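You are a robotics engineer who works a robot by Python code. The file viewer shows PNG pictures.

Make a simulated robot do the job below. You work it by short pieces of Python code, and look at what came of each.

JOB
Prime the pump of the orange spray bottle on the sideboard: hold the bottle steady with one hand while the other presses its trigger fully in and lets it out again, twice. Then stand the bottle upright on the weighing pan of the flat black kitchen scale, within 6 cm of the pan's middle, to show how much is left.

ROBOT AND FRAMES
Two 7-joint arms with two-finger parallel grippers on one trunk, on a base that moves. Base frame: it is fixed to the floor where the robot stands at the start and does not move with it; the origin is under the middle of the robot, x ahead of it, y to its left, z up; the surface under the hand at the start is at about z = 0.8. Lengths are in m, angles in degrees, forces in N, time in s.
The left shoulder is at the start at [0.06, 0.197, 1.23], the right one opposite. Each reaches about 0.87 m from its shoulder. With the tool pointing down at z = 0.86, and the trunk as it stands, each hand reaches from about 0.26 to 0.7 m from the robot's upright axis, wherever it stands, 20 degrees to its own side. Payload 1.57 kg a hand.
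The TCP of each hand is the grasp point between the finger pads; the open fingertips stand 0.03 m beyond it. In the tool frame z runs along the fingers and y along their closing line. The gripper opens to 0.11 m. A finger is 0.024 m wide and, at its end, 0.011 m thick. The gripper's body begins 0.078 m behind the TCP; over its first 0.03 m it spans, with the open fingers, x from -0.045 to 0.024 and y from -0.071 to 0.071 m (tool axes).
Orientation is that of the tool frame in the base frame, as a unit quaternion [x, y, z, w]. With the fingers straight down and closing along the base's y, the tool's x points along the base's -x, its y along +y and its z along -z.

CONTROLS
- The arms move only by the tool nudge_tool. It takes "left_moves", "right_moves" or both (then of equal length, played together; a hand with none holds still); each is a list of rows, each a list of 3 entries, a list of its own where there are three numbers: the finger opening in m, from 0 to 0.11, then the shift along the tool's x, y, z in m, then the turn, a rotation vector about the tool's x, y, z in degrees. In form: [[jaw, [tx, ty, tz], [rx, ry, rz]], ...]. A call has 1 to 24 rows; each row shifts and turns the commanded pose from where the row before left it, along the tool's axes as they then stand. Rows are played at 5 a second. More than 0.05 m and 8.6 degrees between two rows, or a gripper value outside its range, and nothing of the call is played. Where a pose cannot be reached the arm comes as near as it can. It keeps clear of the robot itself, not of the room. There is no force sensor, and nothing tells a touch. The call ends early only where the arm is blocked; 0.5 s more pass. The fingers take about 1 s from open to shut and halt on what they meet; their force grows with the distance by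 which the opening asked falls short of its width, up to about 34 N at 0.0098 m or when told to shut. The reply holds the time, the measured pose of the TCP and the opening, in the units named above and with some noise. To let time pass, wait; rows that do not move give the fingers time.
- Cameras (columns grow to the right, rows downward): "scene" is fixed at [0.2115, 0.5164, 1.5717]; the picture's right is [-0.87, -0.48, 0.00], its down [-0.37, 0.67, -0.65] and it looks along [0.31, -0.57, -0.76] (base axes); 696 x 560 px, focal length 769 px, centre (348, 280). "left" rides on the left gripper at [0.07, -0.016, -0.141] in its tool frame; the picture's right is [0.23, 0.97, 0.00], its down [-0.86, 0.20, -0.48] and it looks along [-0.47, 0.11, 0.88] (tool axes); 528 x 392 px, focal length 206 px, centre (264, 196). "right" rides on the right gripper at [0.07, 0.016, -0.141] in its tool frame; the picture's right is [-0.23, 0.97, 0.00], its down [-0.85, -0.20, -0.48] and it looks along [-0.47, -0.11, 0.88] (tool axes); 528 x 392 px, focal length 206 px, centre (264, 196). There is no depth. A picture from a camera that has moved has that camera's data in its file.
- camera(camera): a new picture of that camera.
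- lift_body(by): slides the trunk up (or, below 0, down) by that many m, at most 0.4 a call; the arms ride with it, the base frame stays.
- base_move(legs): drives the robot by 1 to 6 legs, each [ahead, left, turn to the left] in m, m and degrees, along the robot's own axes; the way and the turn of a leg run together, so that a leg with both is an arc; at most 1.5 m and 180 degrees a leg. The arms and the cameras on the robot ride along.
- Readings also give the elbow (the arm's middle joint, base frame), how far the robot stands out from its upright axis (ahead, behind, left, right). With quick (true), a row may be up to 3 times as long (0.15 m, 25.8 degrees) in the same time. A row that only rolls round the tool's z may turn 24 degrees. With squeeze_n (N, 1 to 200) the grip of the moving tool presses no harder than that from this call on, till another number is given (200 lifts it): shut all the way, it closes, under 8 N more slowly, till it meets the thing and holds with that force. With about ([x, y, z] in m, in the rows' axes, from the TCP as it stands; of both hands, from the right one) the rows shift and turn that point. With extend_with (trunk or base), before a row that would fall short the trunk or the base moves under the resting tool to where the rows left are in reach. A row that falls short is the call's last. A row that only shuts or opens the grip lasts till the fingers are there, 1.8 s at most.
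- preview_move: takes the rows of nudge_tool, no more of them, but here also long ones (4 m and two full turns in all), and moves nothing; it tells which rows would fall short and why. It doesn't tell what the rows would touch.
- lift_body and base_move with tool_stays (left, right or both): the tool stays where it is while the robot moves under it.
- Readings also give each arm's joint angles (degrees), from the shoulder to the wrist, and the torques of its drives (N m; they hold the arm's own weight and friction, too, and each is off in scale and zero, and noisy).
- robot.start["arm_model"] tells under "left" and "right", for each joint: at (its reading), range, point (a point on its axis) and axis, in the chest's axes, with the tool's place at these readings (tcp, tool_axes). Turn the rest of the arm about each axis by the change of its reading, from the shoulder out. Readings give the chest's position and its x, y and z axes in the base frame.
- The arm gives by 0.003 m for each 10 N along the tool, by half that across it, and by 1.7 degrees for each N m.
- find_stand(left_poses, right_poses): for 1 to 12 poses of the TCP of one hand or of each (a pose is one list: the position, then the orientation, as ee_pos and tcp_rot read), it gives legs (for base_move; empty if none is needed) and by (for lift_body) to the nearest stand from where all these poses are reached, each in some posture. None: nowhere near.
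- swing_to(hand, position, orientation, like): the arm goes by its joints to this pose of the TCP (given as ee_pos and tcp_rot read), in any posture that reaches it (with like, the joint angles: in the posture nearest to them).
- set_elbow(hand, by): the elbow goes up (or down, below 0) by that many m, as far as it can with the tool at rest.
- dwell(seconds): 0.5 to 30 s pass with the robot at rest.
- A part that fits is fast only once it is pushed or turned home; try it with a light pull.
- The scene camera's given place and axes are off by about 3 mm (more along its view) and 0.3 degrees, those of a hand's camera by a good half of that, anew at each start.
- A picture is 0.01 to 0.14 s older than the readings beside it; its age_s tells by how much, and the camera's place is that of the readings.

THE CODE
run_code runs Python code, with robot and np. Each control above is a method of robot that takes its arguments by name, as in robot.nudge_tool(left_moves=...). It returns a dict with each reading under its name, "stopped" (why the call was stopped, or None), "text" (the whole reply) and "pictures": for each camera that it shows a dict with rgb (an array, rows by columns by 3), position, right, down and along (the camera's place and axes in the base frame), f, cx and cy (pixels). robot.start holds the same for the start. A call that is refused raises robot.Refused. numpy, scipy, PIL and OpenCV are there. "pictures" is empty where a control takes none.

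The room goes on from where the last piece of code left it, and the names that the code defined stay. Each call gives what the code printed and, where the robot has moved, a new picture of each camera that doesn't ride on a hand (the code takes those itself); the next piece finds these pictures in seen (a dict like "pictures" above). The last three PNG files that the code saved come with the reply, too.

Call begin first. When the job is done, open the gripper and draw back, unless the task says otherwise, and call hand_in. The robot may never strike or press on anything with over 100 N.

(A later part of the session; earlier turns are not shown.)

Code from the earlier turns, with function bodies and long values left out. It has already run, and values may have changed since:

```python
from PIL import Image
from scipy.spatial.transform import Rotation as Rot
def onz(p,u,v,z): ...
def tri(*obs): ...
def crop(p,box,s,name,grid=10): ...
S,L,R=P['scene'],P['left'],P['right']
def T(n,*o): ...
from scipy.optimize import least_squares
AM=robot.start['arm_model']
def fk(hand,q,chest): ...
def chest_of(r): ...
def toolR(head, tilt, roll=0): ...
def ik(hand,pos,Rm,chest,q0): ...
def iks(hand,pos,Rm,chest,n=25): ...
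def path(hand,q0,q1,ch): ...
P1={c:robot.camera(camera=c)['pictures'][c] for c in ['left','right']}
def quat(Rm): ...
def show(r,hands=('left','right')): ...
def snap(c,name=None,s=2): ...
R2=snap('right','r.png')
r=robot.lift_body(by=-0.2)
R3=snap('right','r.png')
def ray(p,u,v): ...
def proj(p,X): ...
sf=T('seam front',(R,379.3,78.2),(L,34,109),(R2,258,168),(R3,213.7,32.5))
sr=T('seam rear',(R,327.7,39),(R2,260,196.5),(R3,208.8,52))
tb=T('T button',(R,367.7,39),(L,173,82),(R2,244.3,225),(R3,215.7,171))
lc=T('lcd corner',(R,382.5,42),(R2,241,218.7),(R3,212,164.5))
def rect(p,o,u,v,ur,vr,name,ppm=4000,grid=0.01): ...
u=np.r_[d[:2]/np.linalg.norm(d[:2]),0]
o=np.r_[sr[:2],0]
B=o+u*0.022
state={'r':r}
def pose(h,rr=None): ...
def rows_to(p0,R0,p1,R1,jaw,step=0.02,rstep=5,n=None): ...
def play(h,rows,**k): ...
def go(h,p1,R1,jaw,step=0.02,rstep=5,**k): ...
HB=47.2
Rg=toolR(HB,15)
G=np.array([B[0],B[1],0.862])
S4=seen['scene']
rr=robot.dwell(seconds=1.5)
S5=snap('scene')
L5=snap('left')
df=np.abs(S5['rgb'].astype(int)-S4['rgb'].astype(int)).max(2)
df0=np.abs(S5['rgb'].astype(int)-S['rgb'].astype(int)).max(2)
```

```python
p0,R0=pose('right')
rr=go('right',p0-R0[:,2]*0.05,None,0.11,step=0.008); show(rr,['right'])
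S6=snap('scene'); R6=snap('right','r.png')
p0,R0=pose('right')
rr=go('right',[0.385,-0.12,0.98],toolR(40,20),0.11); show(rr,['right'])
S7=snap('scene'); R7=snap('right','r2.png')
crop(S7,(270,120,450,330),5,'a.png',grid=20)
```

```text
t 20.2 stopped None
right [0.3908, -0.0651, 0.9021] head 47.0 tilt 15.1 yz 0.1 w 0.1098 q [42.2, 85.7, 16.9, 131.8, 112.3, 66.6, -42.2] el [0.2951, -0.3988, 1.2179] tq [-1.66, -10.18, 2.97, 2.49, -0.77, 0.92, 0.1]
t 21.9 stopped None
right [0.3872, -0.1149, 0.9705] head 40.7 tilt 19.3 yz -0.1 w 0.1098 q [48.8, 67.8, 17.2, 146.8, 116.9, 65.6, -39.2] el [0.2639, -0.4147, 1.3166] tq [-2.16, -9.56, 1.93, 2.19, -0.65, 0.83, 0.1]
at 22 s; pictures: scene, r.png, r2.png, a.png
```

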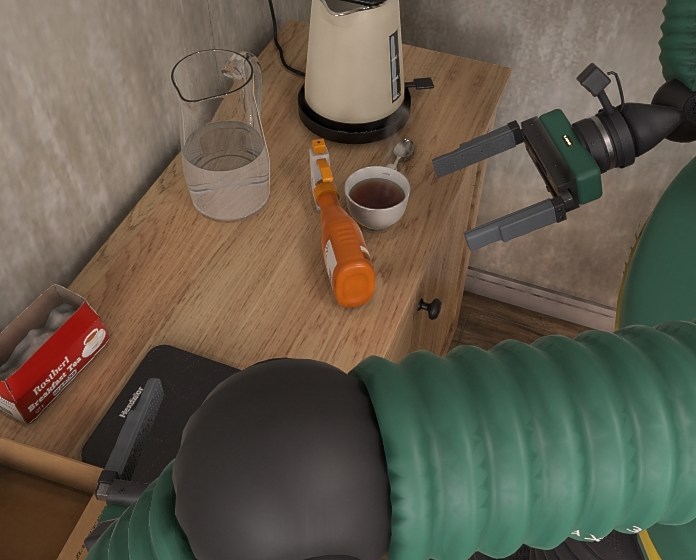

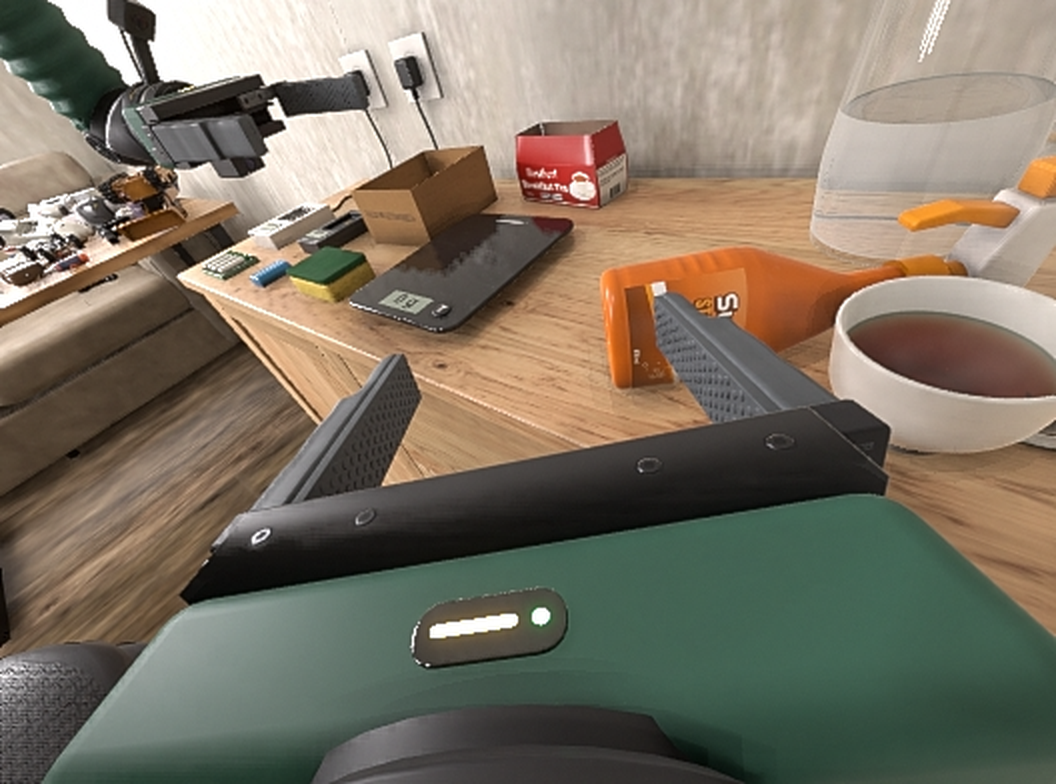

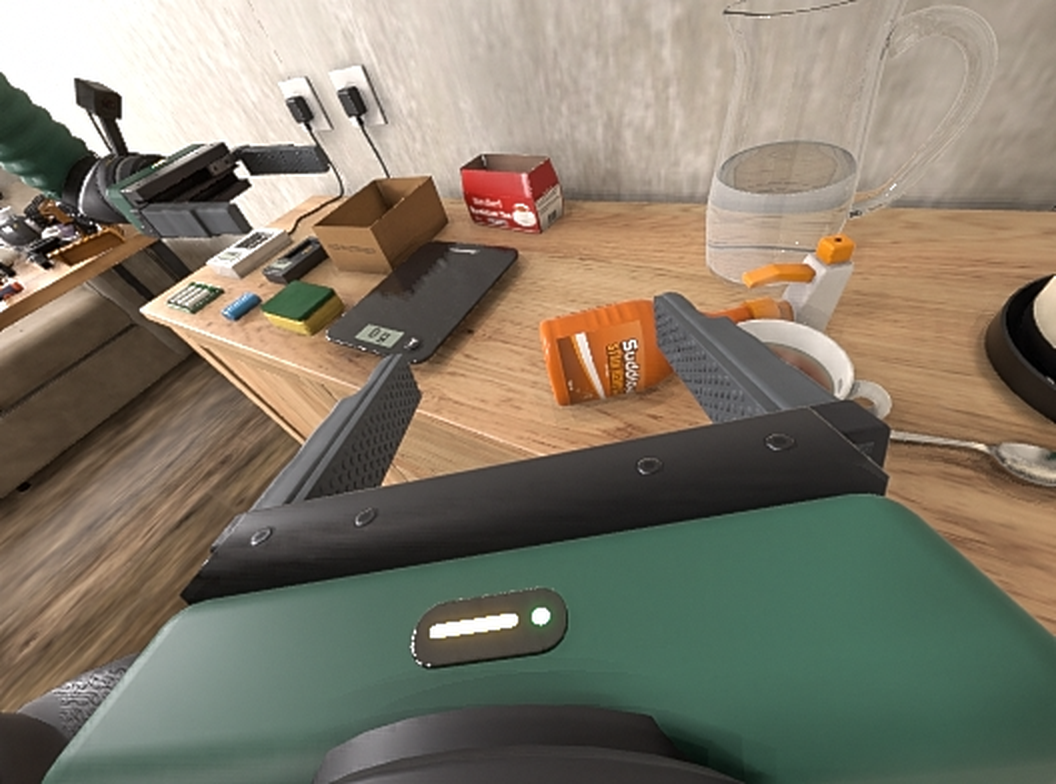

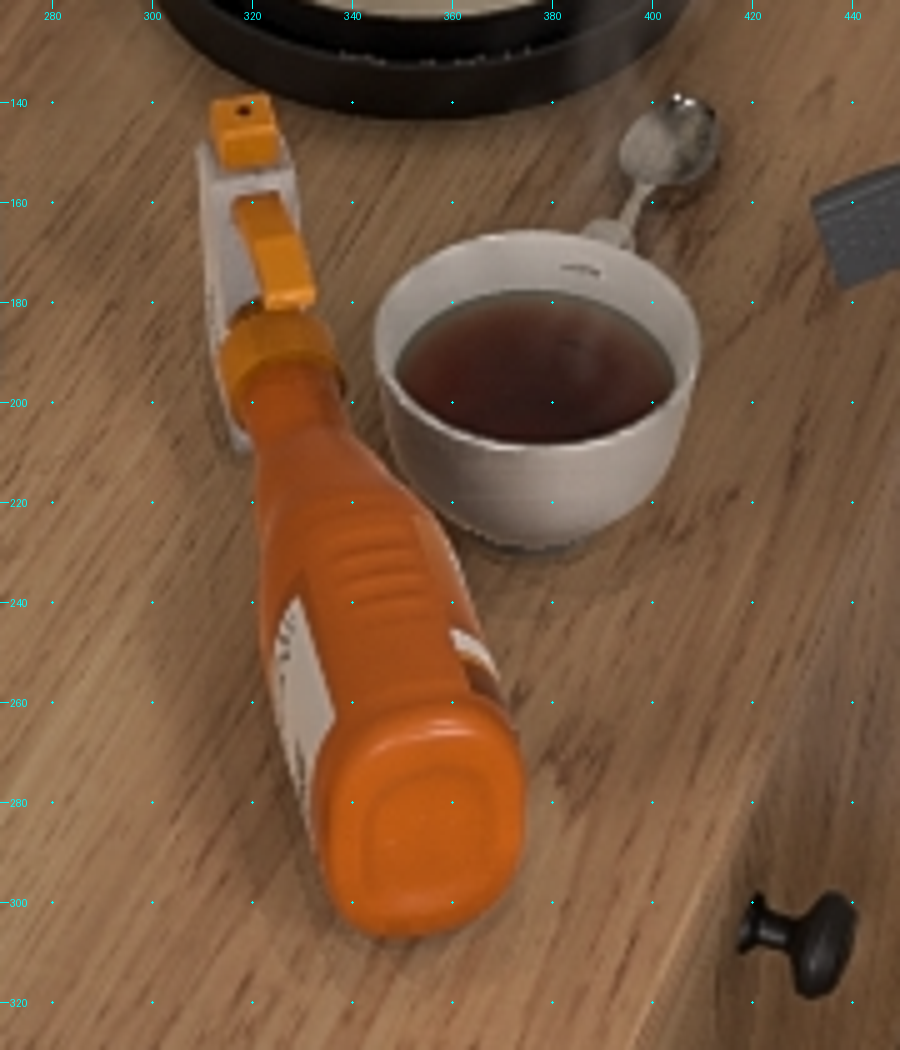

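```python
cal=[((283.5,224),sf),((347,211.7),sr),((294.5,412),tb),((276,427.5),lc),((344,410),np.array([0.4304,0.1119,0.7975])),((510,67),np.array([0.507,-0.5993,0.803]))]
def adj(p,x):
    Rm=Rot.from_rotvec(x[3:]).as_matrix(); q=dict(p); q['position']=p['position']+x[:3]
    for k in('right','down','along'): q[k]=Rm@p[k]
    return q
def f(x):
    q=adj(S,x); return np.r_[np.concatenate([proj(q,X)-uv for uv,X in cal])/1.5,x[:3]/0.003,x[3:]/np.radians(0.3)]
s=least_squares(f,np.zeros(6)); XS=s.x; print(XS[:3],np.degrees(XS[3:]),s.fun[:12]*1.5)
Sc=adj(S7,XS)
crop(R7,(260,105,450,215),6,'a.png')
crop(R6,(290,70,528,205),5,'b.png')
```

```text
[-0.0026 -0.0055 -0.0023] [ 0.0951  0.1903 -0.1426] [ 1.0607  0.682   0.9713  0.0951  0.171  -0.0997 -0.4982 -1.782   0.704  -0.4575 -1.9249  1.7138]
at 22 s; pictures: a.png, b.png
```

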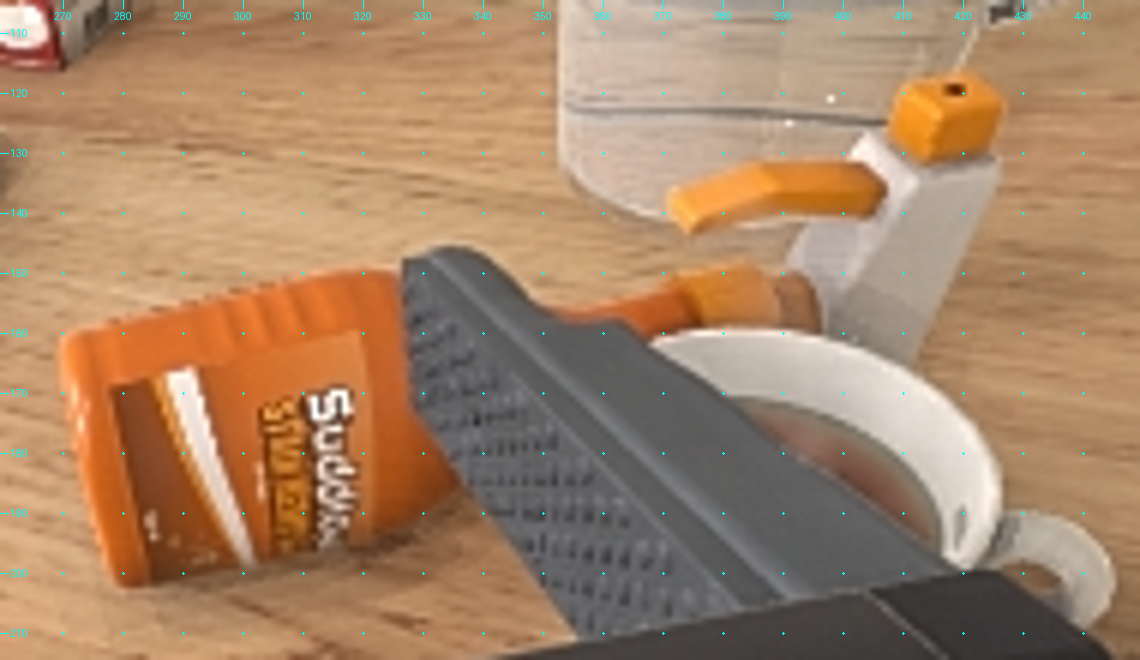

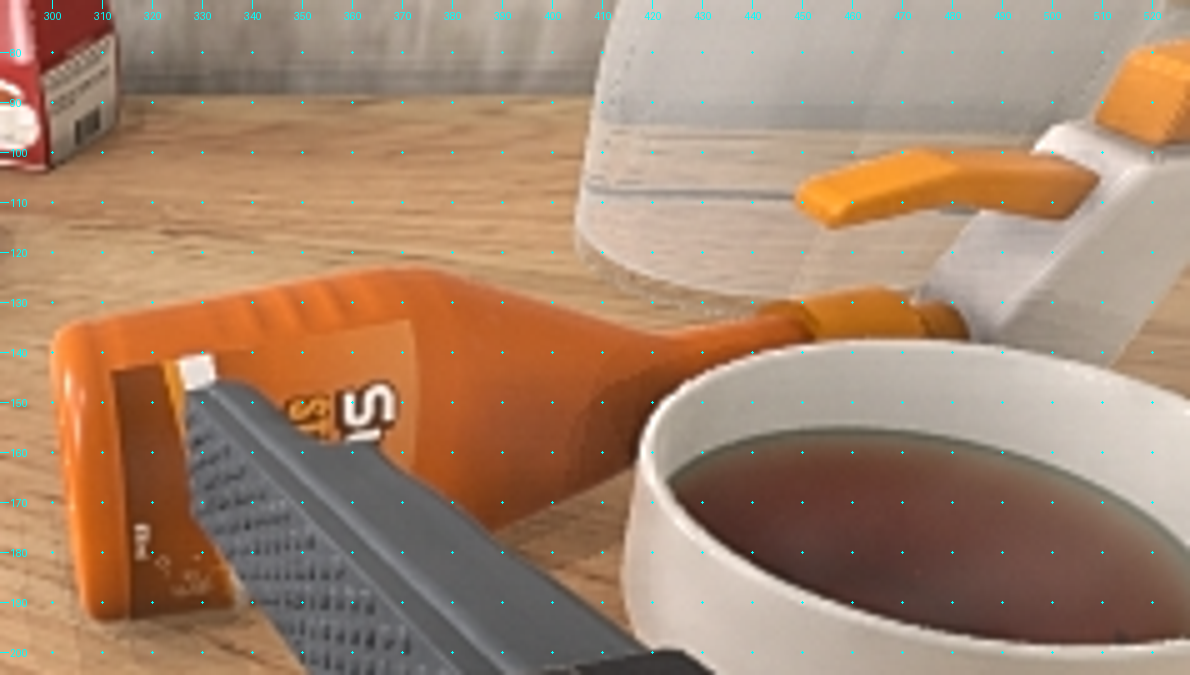

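```python
nz2=T('nozzle',(Sc,318.3,141.7),(R7,418.7,119.5),(L5,262,127.5))
t2=T('trig tip',(Sc,327.5,179.5),(R7,373,139),(R6,452,110),(L5,269.5,140.5))
l1=T('label front bottom corner',(R7,277.7,168.7),(R6,312,143.5),(Sc,363.5,258))
l2=T('label front top corner',(R7,319.5,159.5),(R6,372,133.3),(Sc,352.5,222.5))
print('base centre',onz(Sc,355,285,0.8415),onz(L5,287.5,181,0.8415))
print('collar',onz(Sc,326,192,0.842))
bc=(onz(Sc,355,285,0.8415)+onz(L5,287.5,181,0.8415))/2
d=nz2-bc; print(np.degrees(np.arctan2(d[1],d[0])),np.linalg.norm(d[:2]))
d=l2-l1; print(np.degrees(np.arctan2(d[1],d[0])),d)
d=nz2-t2; print(np.degrees(np.arctan2(d[1],d[0])),d)
print('cup',onz(Sc,377,187,0.86))
```

```text
nozzle [ 0.6347 -0.1839  0.8963] [array([ 0. , -1.1]), array([-0.8,  0.6]), array([-0. ,  0.1])]
trig tip [ 0.593  -0.1395  0.8823] [array([ 1.6, -1.4]), array([-1.4,  0.9]), array([-0.4,  0.6]), array([-0.9, -0.4])]
label front bottom corner [ 0.4895 -0.0408  0.8787] [array([-0.4,  0. ]), array([-0. ,  0.7]), array([-0.4, -0.8])]
label front top corner [ 0.5304 -0.0878  0.8785] [array([-0.6,  0.2]), array([-0.3,  1.1]), array([-0.5, -1.3])]
base centre [ 0.4917 -0.0252  0.8415] [ 0.4931 -0.03    0.8415]
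collar [ 0.6053 -0.1513  0.842 ]
-47.66909029798621 0.21135177576926062
-49.01907810636111 [ 0.0409 -0.047  -0.0002]
-46.71348297857775 [ 0.0417 -0.0443  0.0141]
cup [ 0.5404 -0.1765  0.86  ]
at 22 s; pictures: none, as the robot has not moved
```

```python
print('skirting',onz(Sc,470,287,0.0),onz(Sc,612,335,0.0))
print('wheels',onz(P1['right'],225,51,0.08),onz(P1['right'],302,30,0.08))
print(state['r']['stands out'],state['r']['robot x, y, heading'])
HL=-47.8; ax=np.array([np.cos(np.radians(HL)),np.sin(np.radians(HL)),0])
GP=bc+ax*0.064; GP[2]=0.845; print(GP)
c0=chest_of(state['r'])
def chs(dx,dy,dz): return (c0[0]+[dx,dy,dz],c0[1])
def best(hand,pos,Rm,ch,q0):
    rg=np.array(AM[hand]['range'],float)
    q,e=ik(hand,np.array(pos),Rm,ch,np.array(q0,float)); pts=fk(hand,q,ch)[2]
    print(hand,np.round(pos,3),'err %.2f'%e,np.round(q),'el',np.round(pts[3],2),'wr',np.round(pts[5],2)); return q
qL=state['r']['left_joint angles']
for d in [(0,-0.1,0),(0.02,-0.12,-0.08),(0.02,-0.16,-0.05)]:
    print(d); best('left',GP,toolR(HL,105),chs(*d),[-20,55,0,55,0,85,100]); best('left',GP+[0,0,0.1],toolR(HL,105),chs(*d),[-20,55,0,55,0,85,100])
for d in [(0,0,0),(0.0,0,-0.08),(0.02,-0.12,-0.08)]:
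  for hd in(-105,-120):
    print(d,hd); best('left',[0.49,0.05,0.864],toolR(hd,15),chs(*d),qL)
    best('right',[0.49,0.05,0.864],toolR(hd+180,15),chs(*d),[37,88,22,126,119,64,-42])
```

```text
skirting [ 0.5487 -0.7864  0.    ] [ 0.1739 -0.8142  0.    ]
wheels [ 0.2901 -0.2143  0.08  ] [0.2954 0.2158 0.08  ]
[0.545, 0.289, 0.55, 0.494] [0.0018, -0.0004, -0.0]
[ 0.5354 -0.075   0.845 ]
(0, -0.1, 0)
left [ 0.535 -0.075  0.845] err 0.00 [-29.  78. -13.  55.   8.  61. 152.] el [ 0.34 -0.05  1.26] wr [ 0.58 -0.12  1.08]
left [ 0.535 -0.075  0.945] err 0.00 [-30.  65. -14.  63.   7.  67. 151.] el [ 0.32 -0.04  1.33] wr [ 0.58 -0.12  1.18]
(0.02, -0.12, -0.08)
left [ 0.535 -0.075  0.845] err 0.00 [-31.  63. -16.  73.   9.  60. 149.] el [ 0.33 -0.06  1.26] wr [ 0.58 -0.12  1.08]
left [ 0.535 -0.075  0.945] err 0.00 [-31.  51. -15.  74.   5.  69. 149.] el [ 0.31 -0.05  1.32] wr [ 0.58 -0.12  1.18]
(0.02, -0.16, -0.05)
left [ 0.535 -0.075  0.845] err 0.00 [-28.  65. -17.  76.  10.  54. 145.] el [ 0.34 -0.09  1.28] wr [ 0.58 -0.12  1.08]
left [ 0.535 -0.075  0.945] err 0.00 [-28.  52. -17.  79.   6.  63. 145.] el [ 0.32 -0.08  1.35] wr [ 0.58 -0.12  1.18]
(0, 0, 0) -105
left [0.49  0.05  0.864] err 0.00 [10. 94.  1. 54. 61. 89. 28.] el [0.36 0.25 1.17] wr [0.55 0.28 0.93]
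right [0.49  0.05  0.864] err 0.00 [13. 86. 17. 93. 93. 58.  1.] el [ 0.37 -0.26  1.22] wr [ 0.43 -0.18  0.93]
(0, 0, 0) -120
left [0.49  0.05  0.864] err 0.37 [  7. 112.   9.  13.  47. 107.  45.] el [0.33 0.23 1.08] wr [0.6  0.25 0.93]
right [0.49  0.05  0.864] err 0.00 [ 23.  90.  28. 104. 111.  51. -22.] el [ 0.35 -0.3   1.2 ] wr [ 0.37 -0.15  0.93]
(0.0, 0, -0.08) -105
left [0.49  0.05  0.864] err 0.00 [10. 79.  2. 71. 60. 88. 28.] el [0.37 0.25 1.18] wr [0.55 0.28 0.93]
right [0.49  0.05  0.864] err 0.00 [ 17.  72.  22. 105.  93.  54.   2.] el [ 0.36 -0.27  1.21] wr [ 0.43 -0.18  0.93]
(0.0, 0, -0.08) -120
left [0.49  0.05  0.864] err 0.00 [  5.  88.  -2.  48.  55. 102.  34.] el [0.37 0.23 1.13] wr [0.61 0.25 0.93]
right [0.49  0.05  0.864] err 0.00 [ 27.  78.  34. 116. 116.  47. -24.] el [ 0.34 -0.32  1.19] wr [ 0.37 -0.15  0.93]
(0.02, -0.12, -0.08) -105
left [0.49  0.05  0.864] err 0.00 [21. 81. -4. 66. 54. 98. 24.] el [0.37 0.19 1.17] wr [0.55 0.28 0.93]
right [0.49  0.05  0.864] err 0.00 [ 11.  80.  37. 104. 108.  40. -12.] el [ 0.39 -0.36  1.18] wr [ 0.43 -0.18  0.93]
(0.02, -0.12, -0.08) -120
left [0.49  0.05  0.864] err 0.00 [ 16.  90.  -7.  45.  49. 112.  28.] el [0.38 0.16 1.12] wr [0.61 0.25 0.93]
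right [0.49  0.05  0.864] err 0.00 [ 12.  83.  41. 112. 138.  49. -39.] el [ 0.39 -0.36  1.16] wr [ 0.37 -0.15  0.93]
at 22 s; pictures: none, as the robot has not moved
```

```python
rr=robot.base_move(legs=[[0,-0.12,0]]); state['r']=rr; show(rr); print(rr['robot x, y, heading'])
p0,R0=pose('left')
W1=np.array([0.50,0.06,1.06]); R1=toolR(-55,55); R2_=toolR(HL,105); W2=GP+[0,0,0.19]
rows=rows_to(p0,R0,W1,R1,0.085,0.025,6)+rows_to(W1,R1,W2,R2_,0.085,0.025,6)
print(len(rows)); print(robot.preview_move(left_moves=rows)['text'])
```

```text
t 23.8 stopped None
left [0.4723, 0.1335, 0.9852] head -70.4 tilt 5.7 yz -0.2 w 0.1101 q [40.8, 74.4, -2.4, 85.9, 68.7, 94.7, 17.5] el [0.2926, 0.2785, 1.2826] tq [3.15, -16.12, 0.6, -0.85, 0.57, 1.16, 0.39]
right [0.3876, -0.252, 0.9673] head 41.3 tilt 18.7 yz -0.9 w 0.1098 q [48.6, 67.9, 17.3, 146.8, 117.3, 65.7, -39.6] el [0.2655, -0.5393, 1.3167] tq [-2.81, -10.29, 2.82, 2.7, -1.04, 0.85, 0.1]
[0.0039, -0.1224, 0.1]
18
every row is in reach
at 24 s; pictures: scene
```

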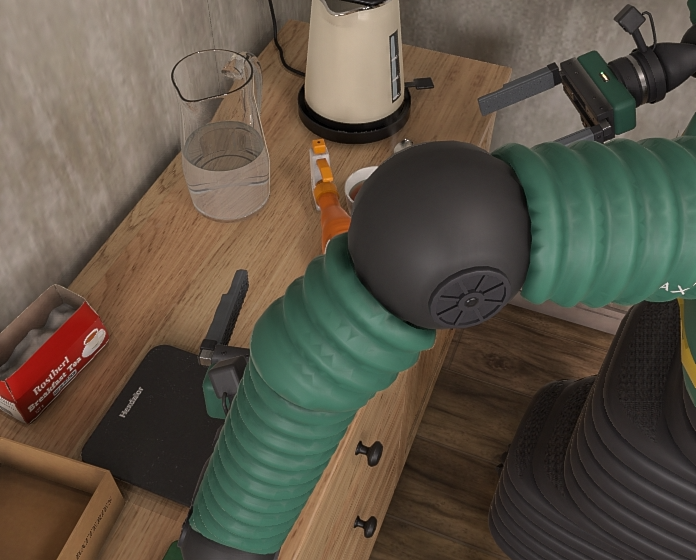

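```python
def settle(t=0.6):
    rr=robot.dwell(seconds=t); state['r']=rr; return rr
show(settle(1.5))
p0,R0=pose('left')
rows=rows_to(p0,R0,W1,R1,0.085,0.025,6)+rows_to(W1,R1,W2,R2_,0.085,0.025,6)
play('left',rows); show(settle())
L8=snap('left','l.png'); R8=snap('right','r.png')
```

```text
t 25.3 stopped None
left [0.4724, 0.1392, 0.9825] head -70.4 tilt 5.2 yz -0.1 w 0.1101 q [40.6, 74.0, -2.3, 86.6, 68.8, 94.3, 17.2] el [0.2937, 0.2766, 1.2827] tq [2.05, -16.4, 0.97, -1.11, 0.55, 1.3, 0.37]
right [0.3868, -0.2442, 0.9686] head 40.9 tilt 19.2 yz -0.4 w 0.1098 q [49.0, 67.8, 17.0, 146.6, 116.5, 65.5, -39.0] el [0.2681, -0.5397, 1.3196] tq [-1.87, -9.54, 2.63, 2.54, -0.68, 0.94, 0.01]
t 31.0 stopped None
left [0.537, -0.068, 1.0351] head 133.6 tilt 75.0 yz 0.4 w 0.0849 q [-29.6, 52.1, -17.3, 69.7, 6.6, 72.7, 146.7] el [0.2986, -0.0493, 1.396] tq [0.9, -17.55, -1.25, -3.67, -0.05, 0.28, 0.33]
right [0.3868, -0.2399, 0.9702] head 40.9 tilt 19.1 yz -0.3 w 0.1098 q [48.9, 67.6, 17.1, 146.9, 116.7, 65.6, -39.1] el [0.2651, -0.5363, 1.319] tq [-1.45, -10.42, 2.21, 2.21, -0.61, 0.89, -0.01]
at 31 s; pictures: scene, l.png, r.png
```

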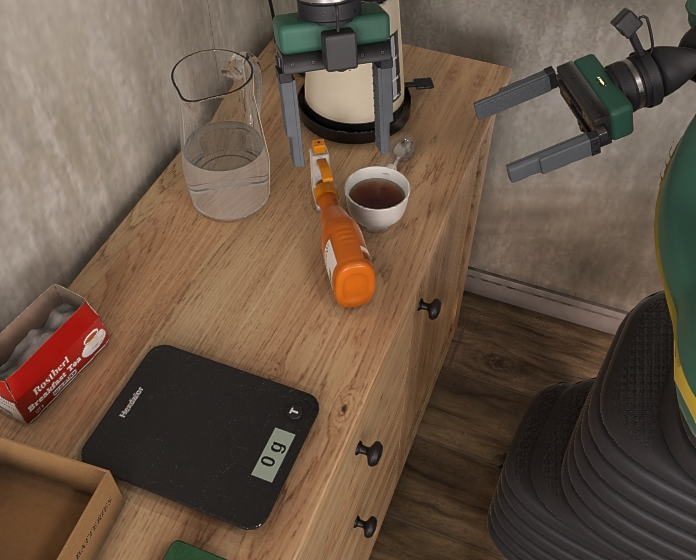

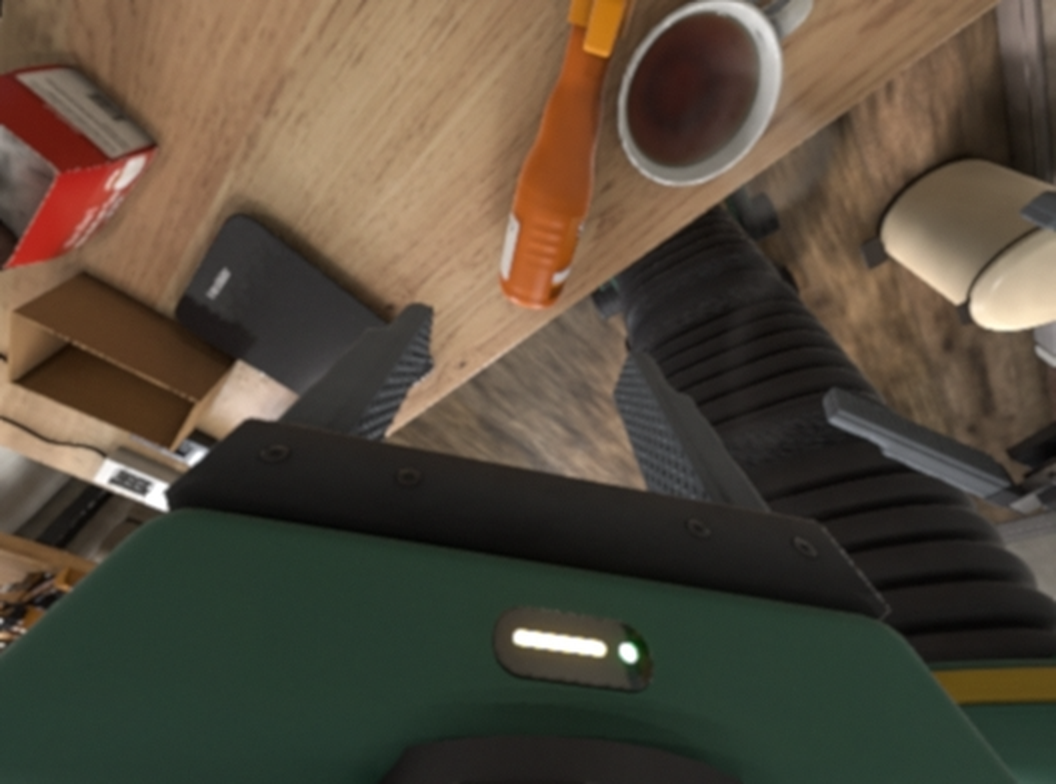

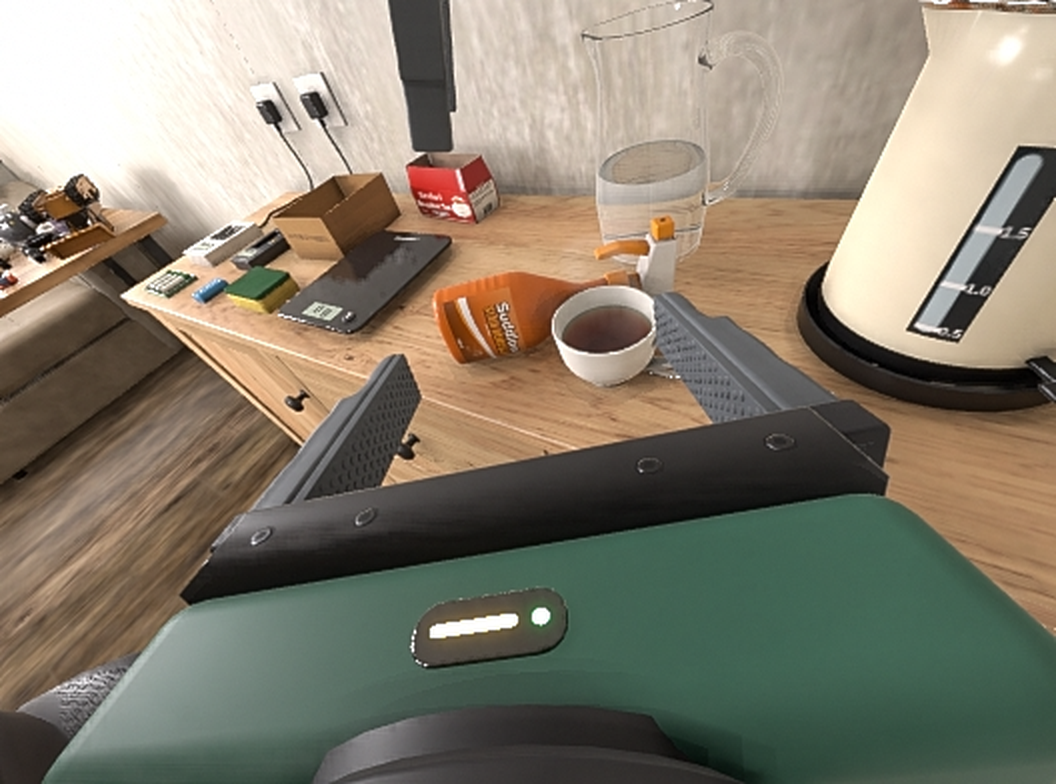

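```python
lat=np.array([-ax[1],ax[0],0])
rect(L8,[bc[0],bc[1],0.85],-lat,ax,(-0.06,0.12),(-0.04,0.2),'a.png',ppm=3500)
Rp=toolR(HL,105)
rr=go('left',GP+[0,0,0.085],Rp,0.08); show(settle(1),['left'])
L9=snap('left','l.png')
rect(L9,[bc[0],bc[1],0.85],-lat,ax,(-0.06,0.12),(-0.04,0.2),'b.png',ppm=3500)
p0,R0=pose('left'); print((p0-bc)@ax,(p0-bc)@-lat)
```

```text
t 33.8 stopped None
left [0.5341, -0.0738, 0.9288] head 132.3 tilt 75.2 yz 0.0 w 0.0799 q [-27.3, 63.0, -11.9, 68.9, 4.4, 61.7, 150.3] el [0.3248, -0.0546, 1.342] tq [0.95, -18.09, -0.94, -3.29, -0.04, 0.27, 0.42]
0.06221763718815952 0.00014899130777172852
at 34 s; pictures: scene, a.png, l.png, b.png
```

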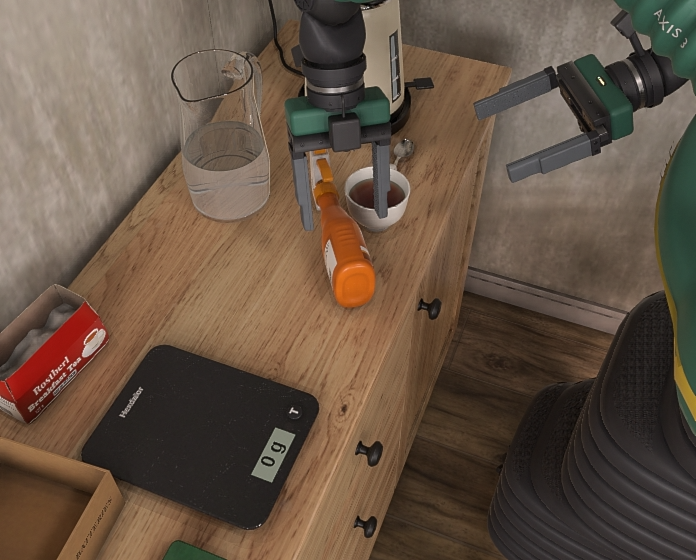

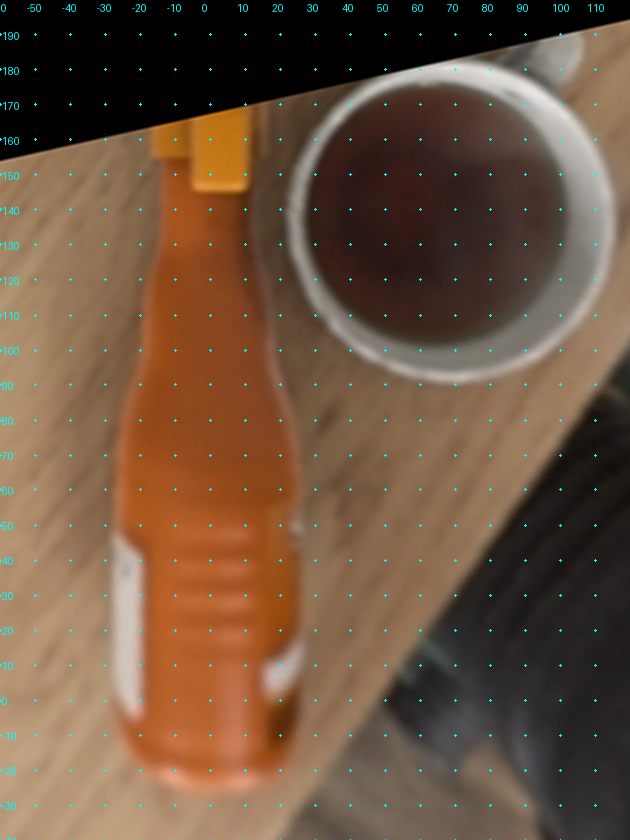

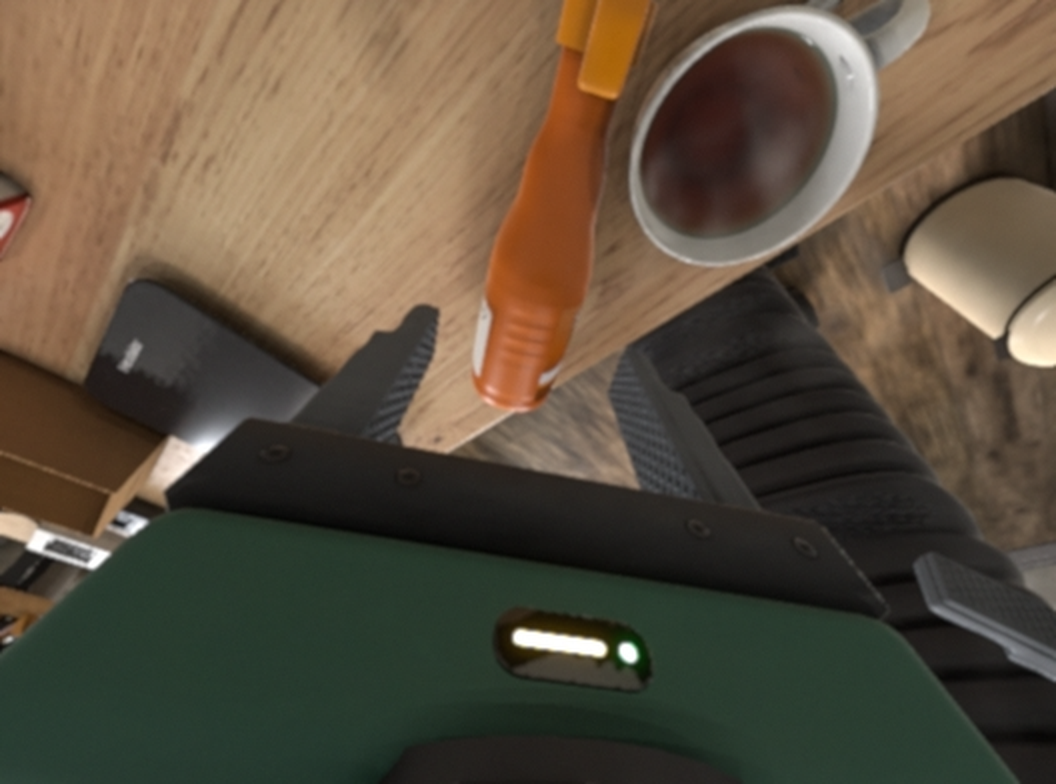

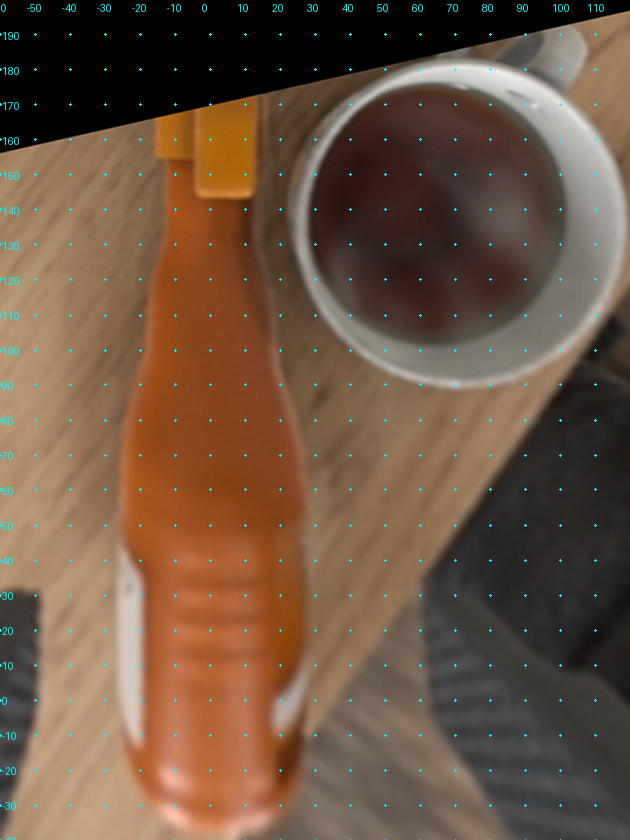

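```python
GP=bc+ax*0.060-lat*0.0005; GP[2]=0.844
rr=go('left',GP,Rp,0.08,step=0.012); show(settle(0.5),['left'])
La=snap('left','l0.png')
Z=[0,0,0]
rr=play('left',[[0.07,Z,Z],[0.06,Z,Z],[0.055,Z,Z],[0.05,Z,Z],[0.045,Z,Z],[0.0,Z,Z]],squeeze_n=34); show(settle(0.5),['left'])
Lb=snap('left','l.png'); Rb=snap('right','r.png')
```

```text
t 36.3 stopped None
left [0.5316, -0.073, 0.8441] head 131.7 tilt 75.2 yz -0.1 w 0.0799 q [-26.7, 74.5, -11.5, 63.1, 5.8, 56.1, 150.8] el [0.3394, -0.0585, 1.2811] tq [0.79, -19.01, -0.82, -2.8, 0.07, 0.33, 0.26]
t 38.7 stopped None
left [0.5317, -0.0729, 0.845] head 131.7 tilt 75.0 yz -0.1 w 0.0502 q [-26.9, 74.7, -11.6, 62.6, 5.7, 56.7, 151.0] el [0.3378, -0.062, 1.2791] tq [0.0, -17.57, 0.01, -3.52, 0.23, 0.64, 0.32]
at 39 s; pictures: scene, l0.png, l.png, r.png
```

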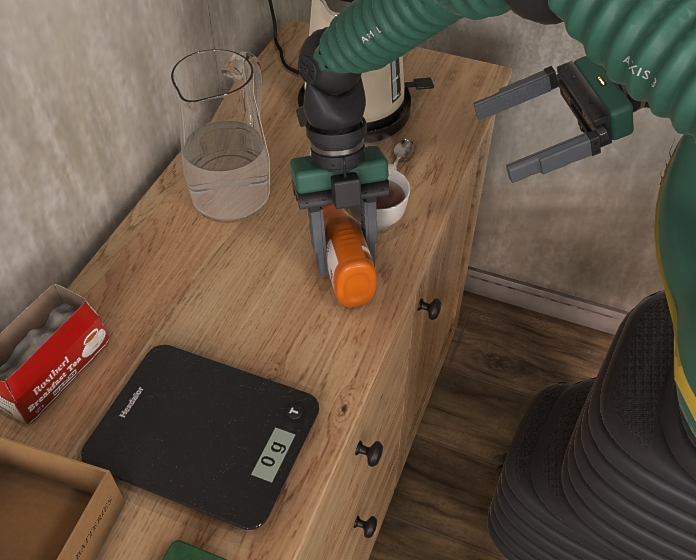

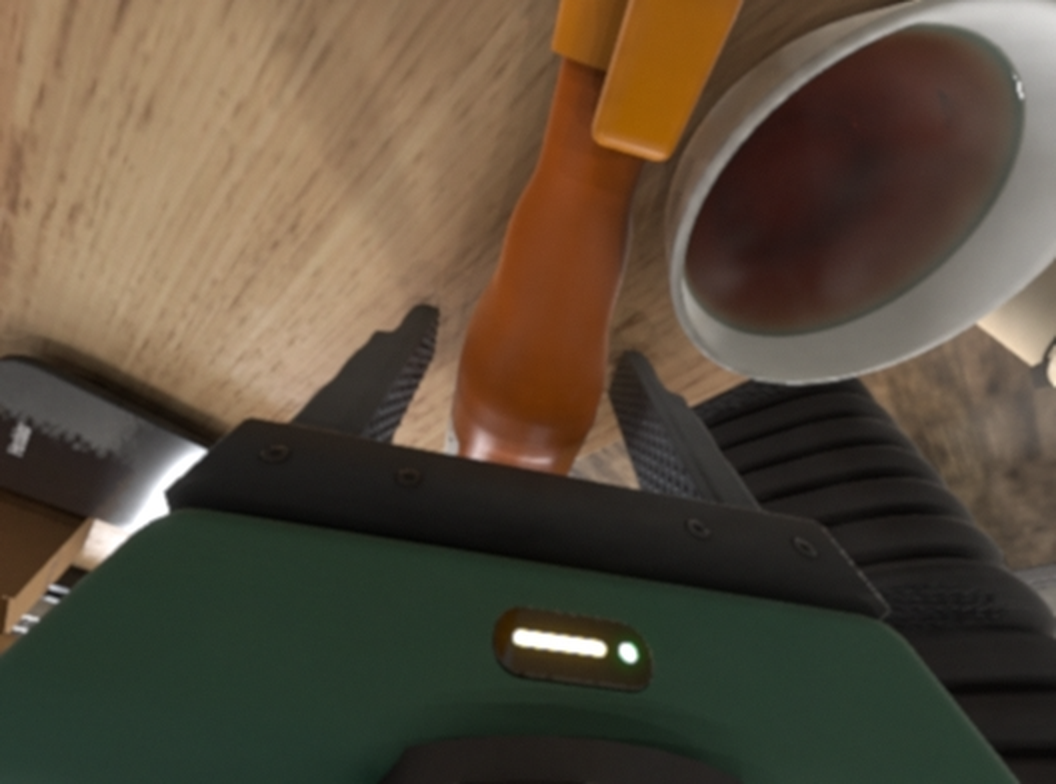

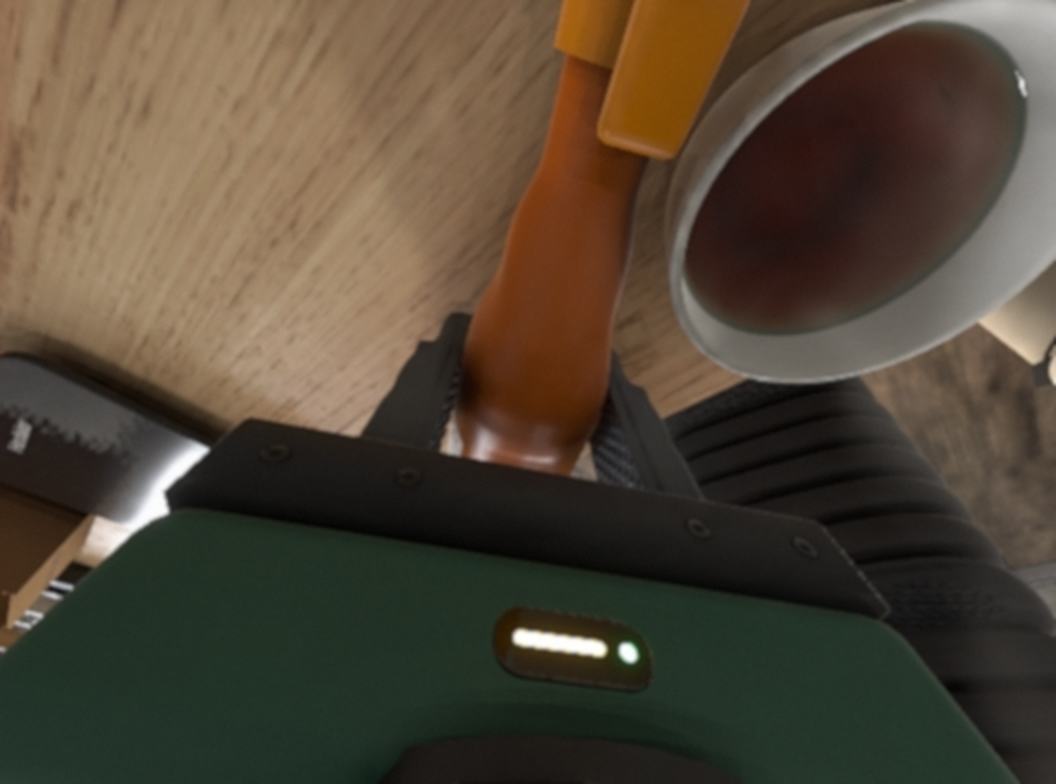

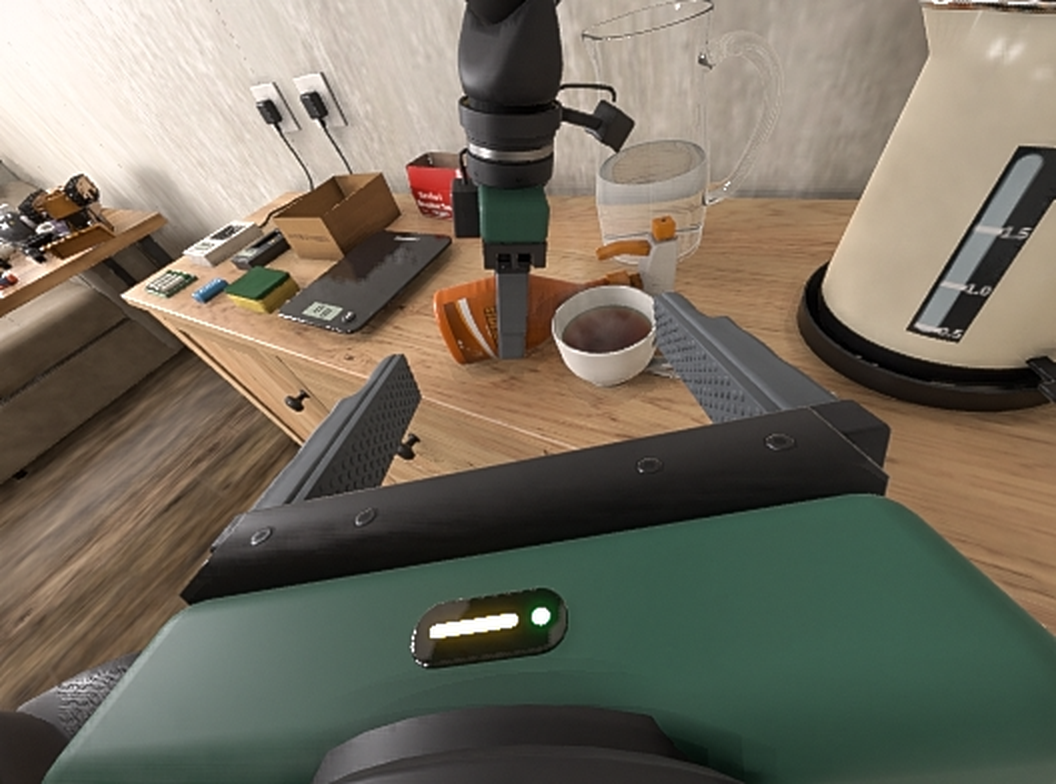

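```python
pg,Rg_l=pose('left')
rr=go('left',pg+[0,0,0.10]+lat*0.004,None,0.0,step=0.012); show(settle(0.5),['left'])
Lc=snap('left','l0.png')
p0,R0=pose('left')
rows=rows_to(p0,R0,[0.51,0.03,0.93],toolR(-55,15),0.0,0.02,4.2)
print(len(rows),robot.preview_move(left_moves=rows)['text'])
```

```text
t 41.4 stopped None
left [0.5355, -0.0692, 0.9453] head 132.2 tilt 74.7 yz 0.0 w 0.0502 q [-27.8, 61.6, -13.4, 68.9, 5.2, 63.8, 149.3] el [0.3213, -0.0552, 1.3489] tq [1.15, -20.61, -1.75, -4.38, -0.06, 0.48, 0.31]
22 every row is in reach
at 41 s; pictures: scene, l0.png
```

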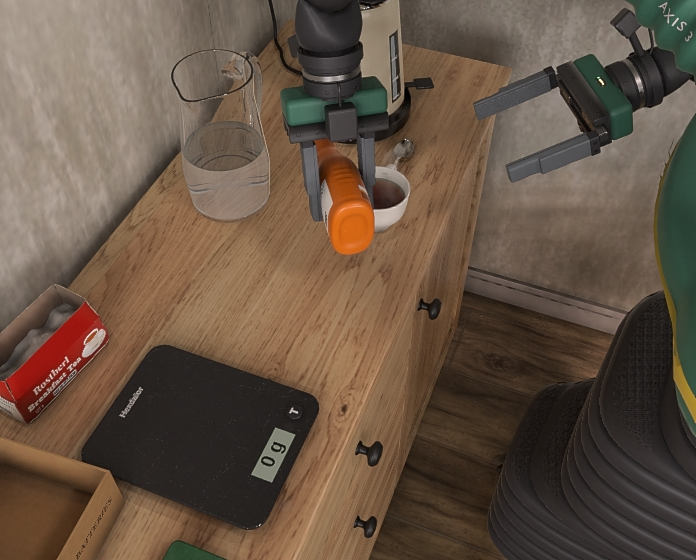

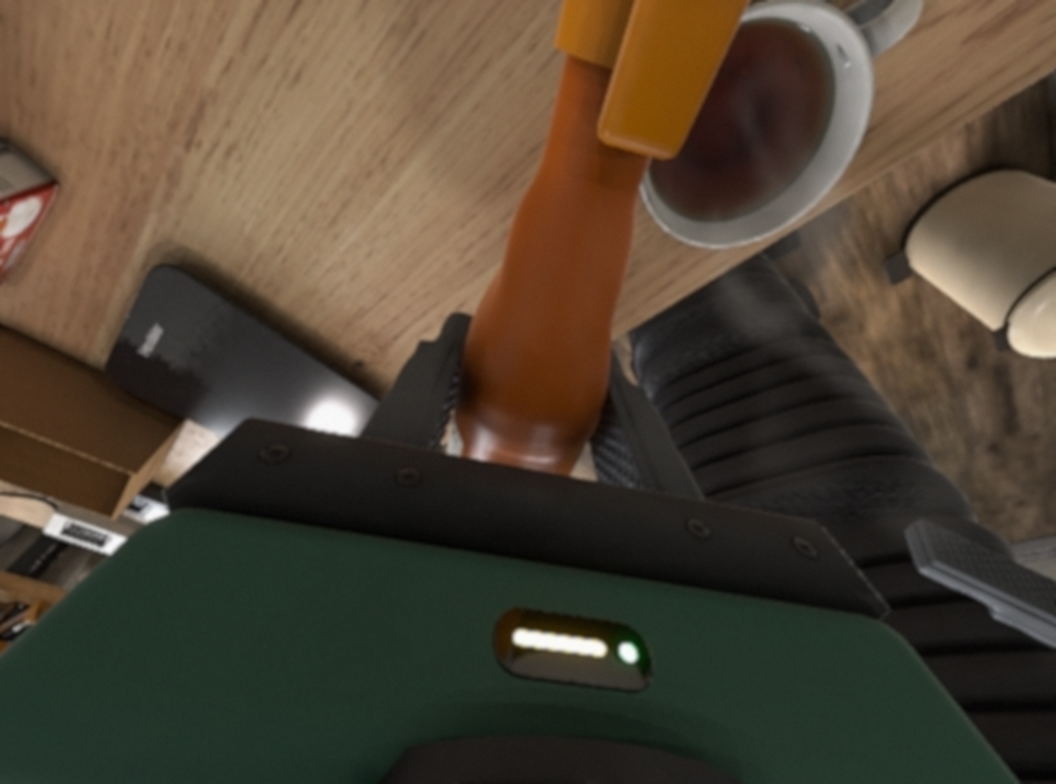

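```python
play('left',rows); show(settle(0.5),['left'])
Ld=snap('left','l0.png'); Rd=snap('right','r0.png')
rr=robot.base_move(legs=[[0,0.11,0]]); state['r']=rr; show(settle(3)); print(state['r']['robot x, y, heading'])
Re=snap('right','r.png')
```

```text
t 47.5 stopped None
left [0.5104, 0.0299, 0.9288] head -54.8 tilt 14.6 yz -0.3 w 0.0501 q [83.5, 107.7, 59.5, 108.5, -11.7, 19.5, 66.9] el [0.1239, 0.3592, 1.1189] tq [0.87, -10.37, 10.08, 6.11, 0.94, 1.01, 0.37]
t 52.4 stopped None
left [0.5102, 0.1453, 0.9272] head -54.8 tilt 14.6 yz -0.3 w 0.0501 q [83.5, 107.7, 59.6, 108.2, -11.6, 19.9, 66.9] el [0.1218, 0.4715, 1.1213] tq [1.36, -9.93, 10.38, 6.11, 0.99, 1.08, 0.37]
right [0.3872, -0.1234, 0.9696] head 41.2 tilt 19.3 yz -0.3 w 0.1098 q [48.8, 67.8, 17.2, 146.8, 116.9, 65.6, -39.3] el [0.263, -0.4236, 1.3201] tq [-1.73, -9.81, 2.35, 2.53, -0.61, 0.86, -0.06]
[0.0021, -0.0106, -0.1]
at 52 s; pictures: scene, l0.png, r0.png, r.png
```

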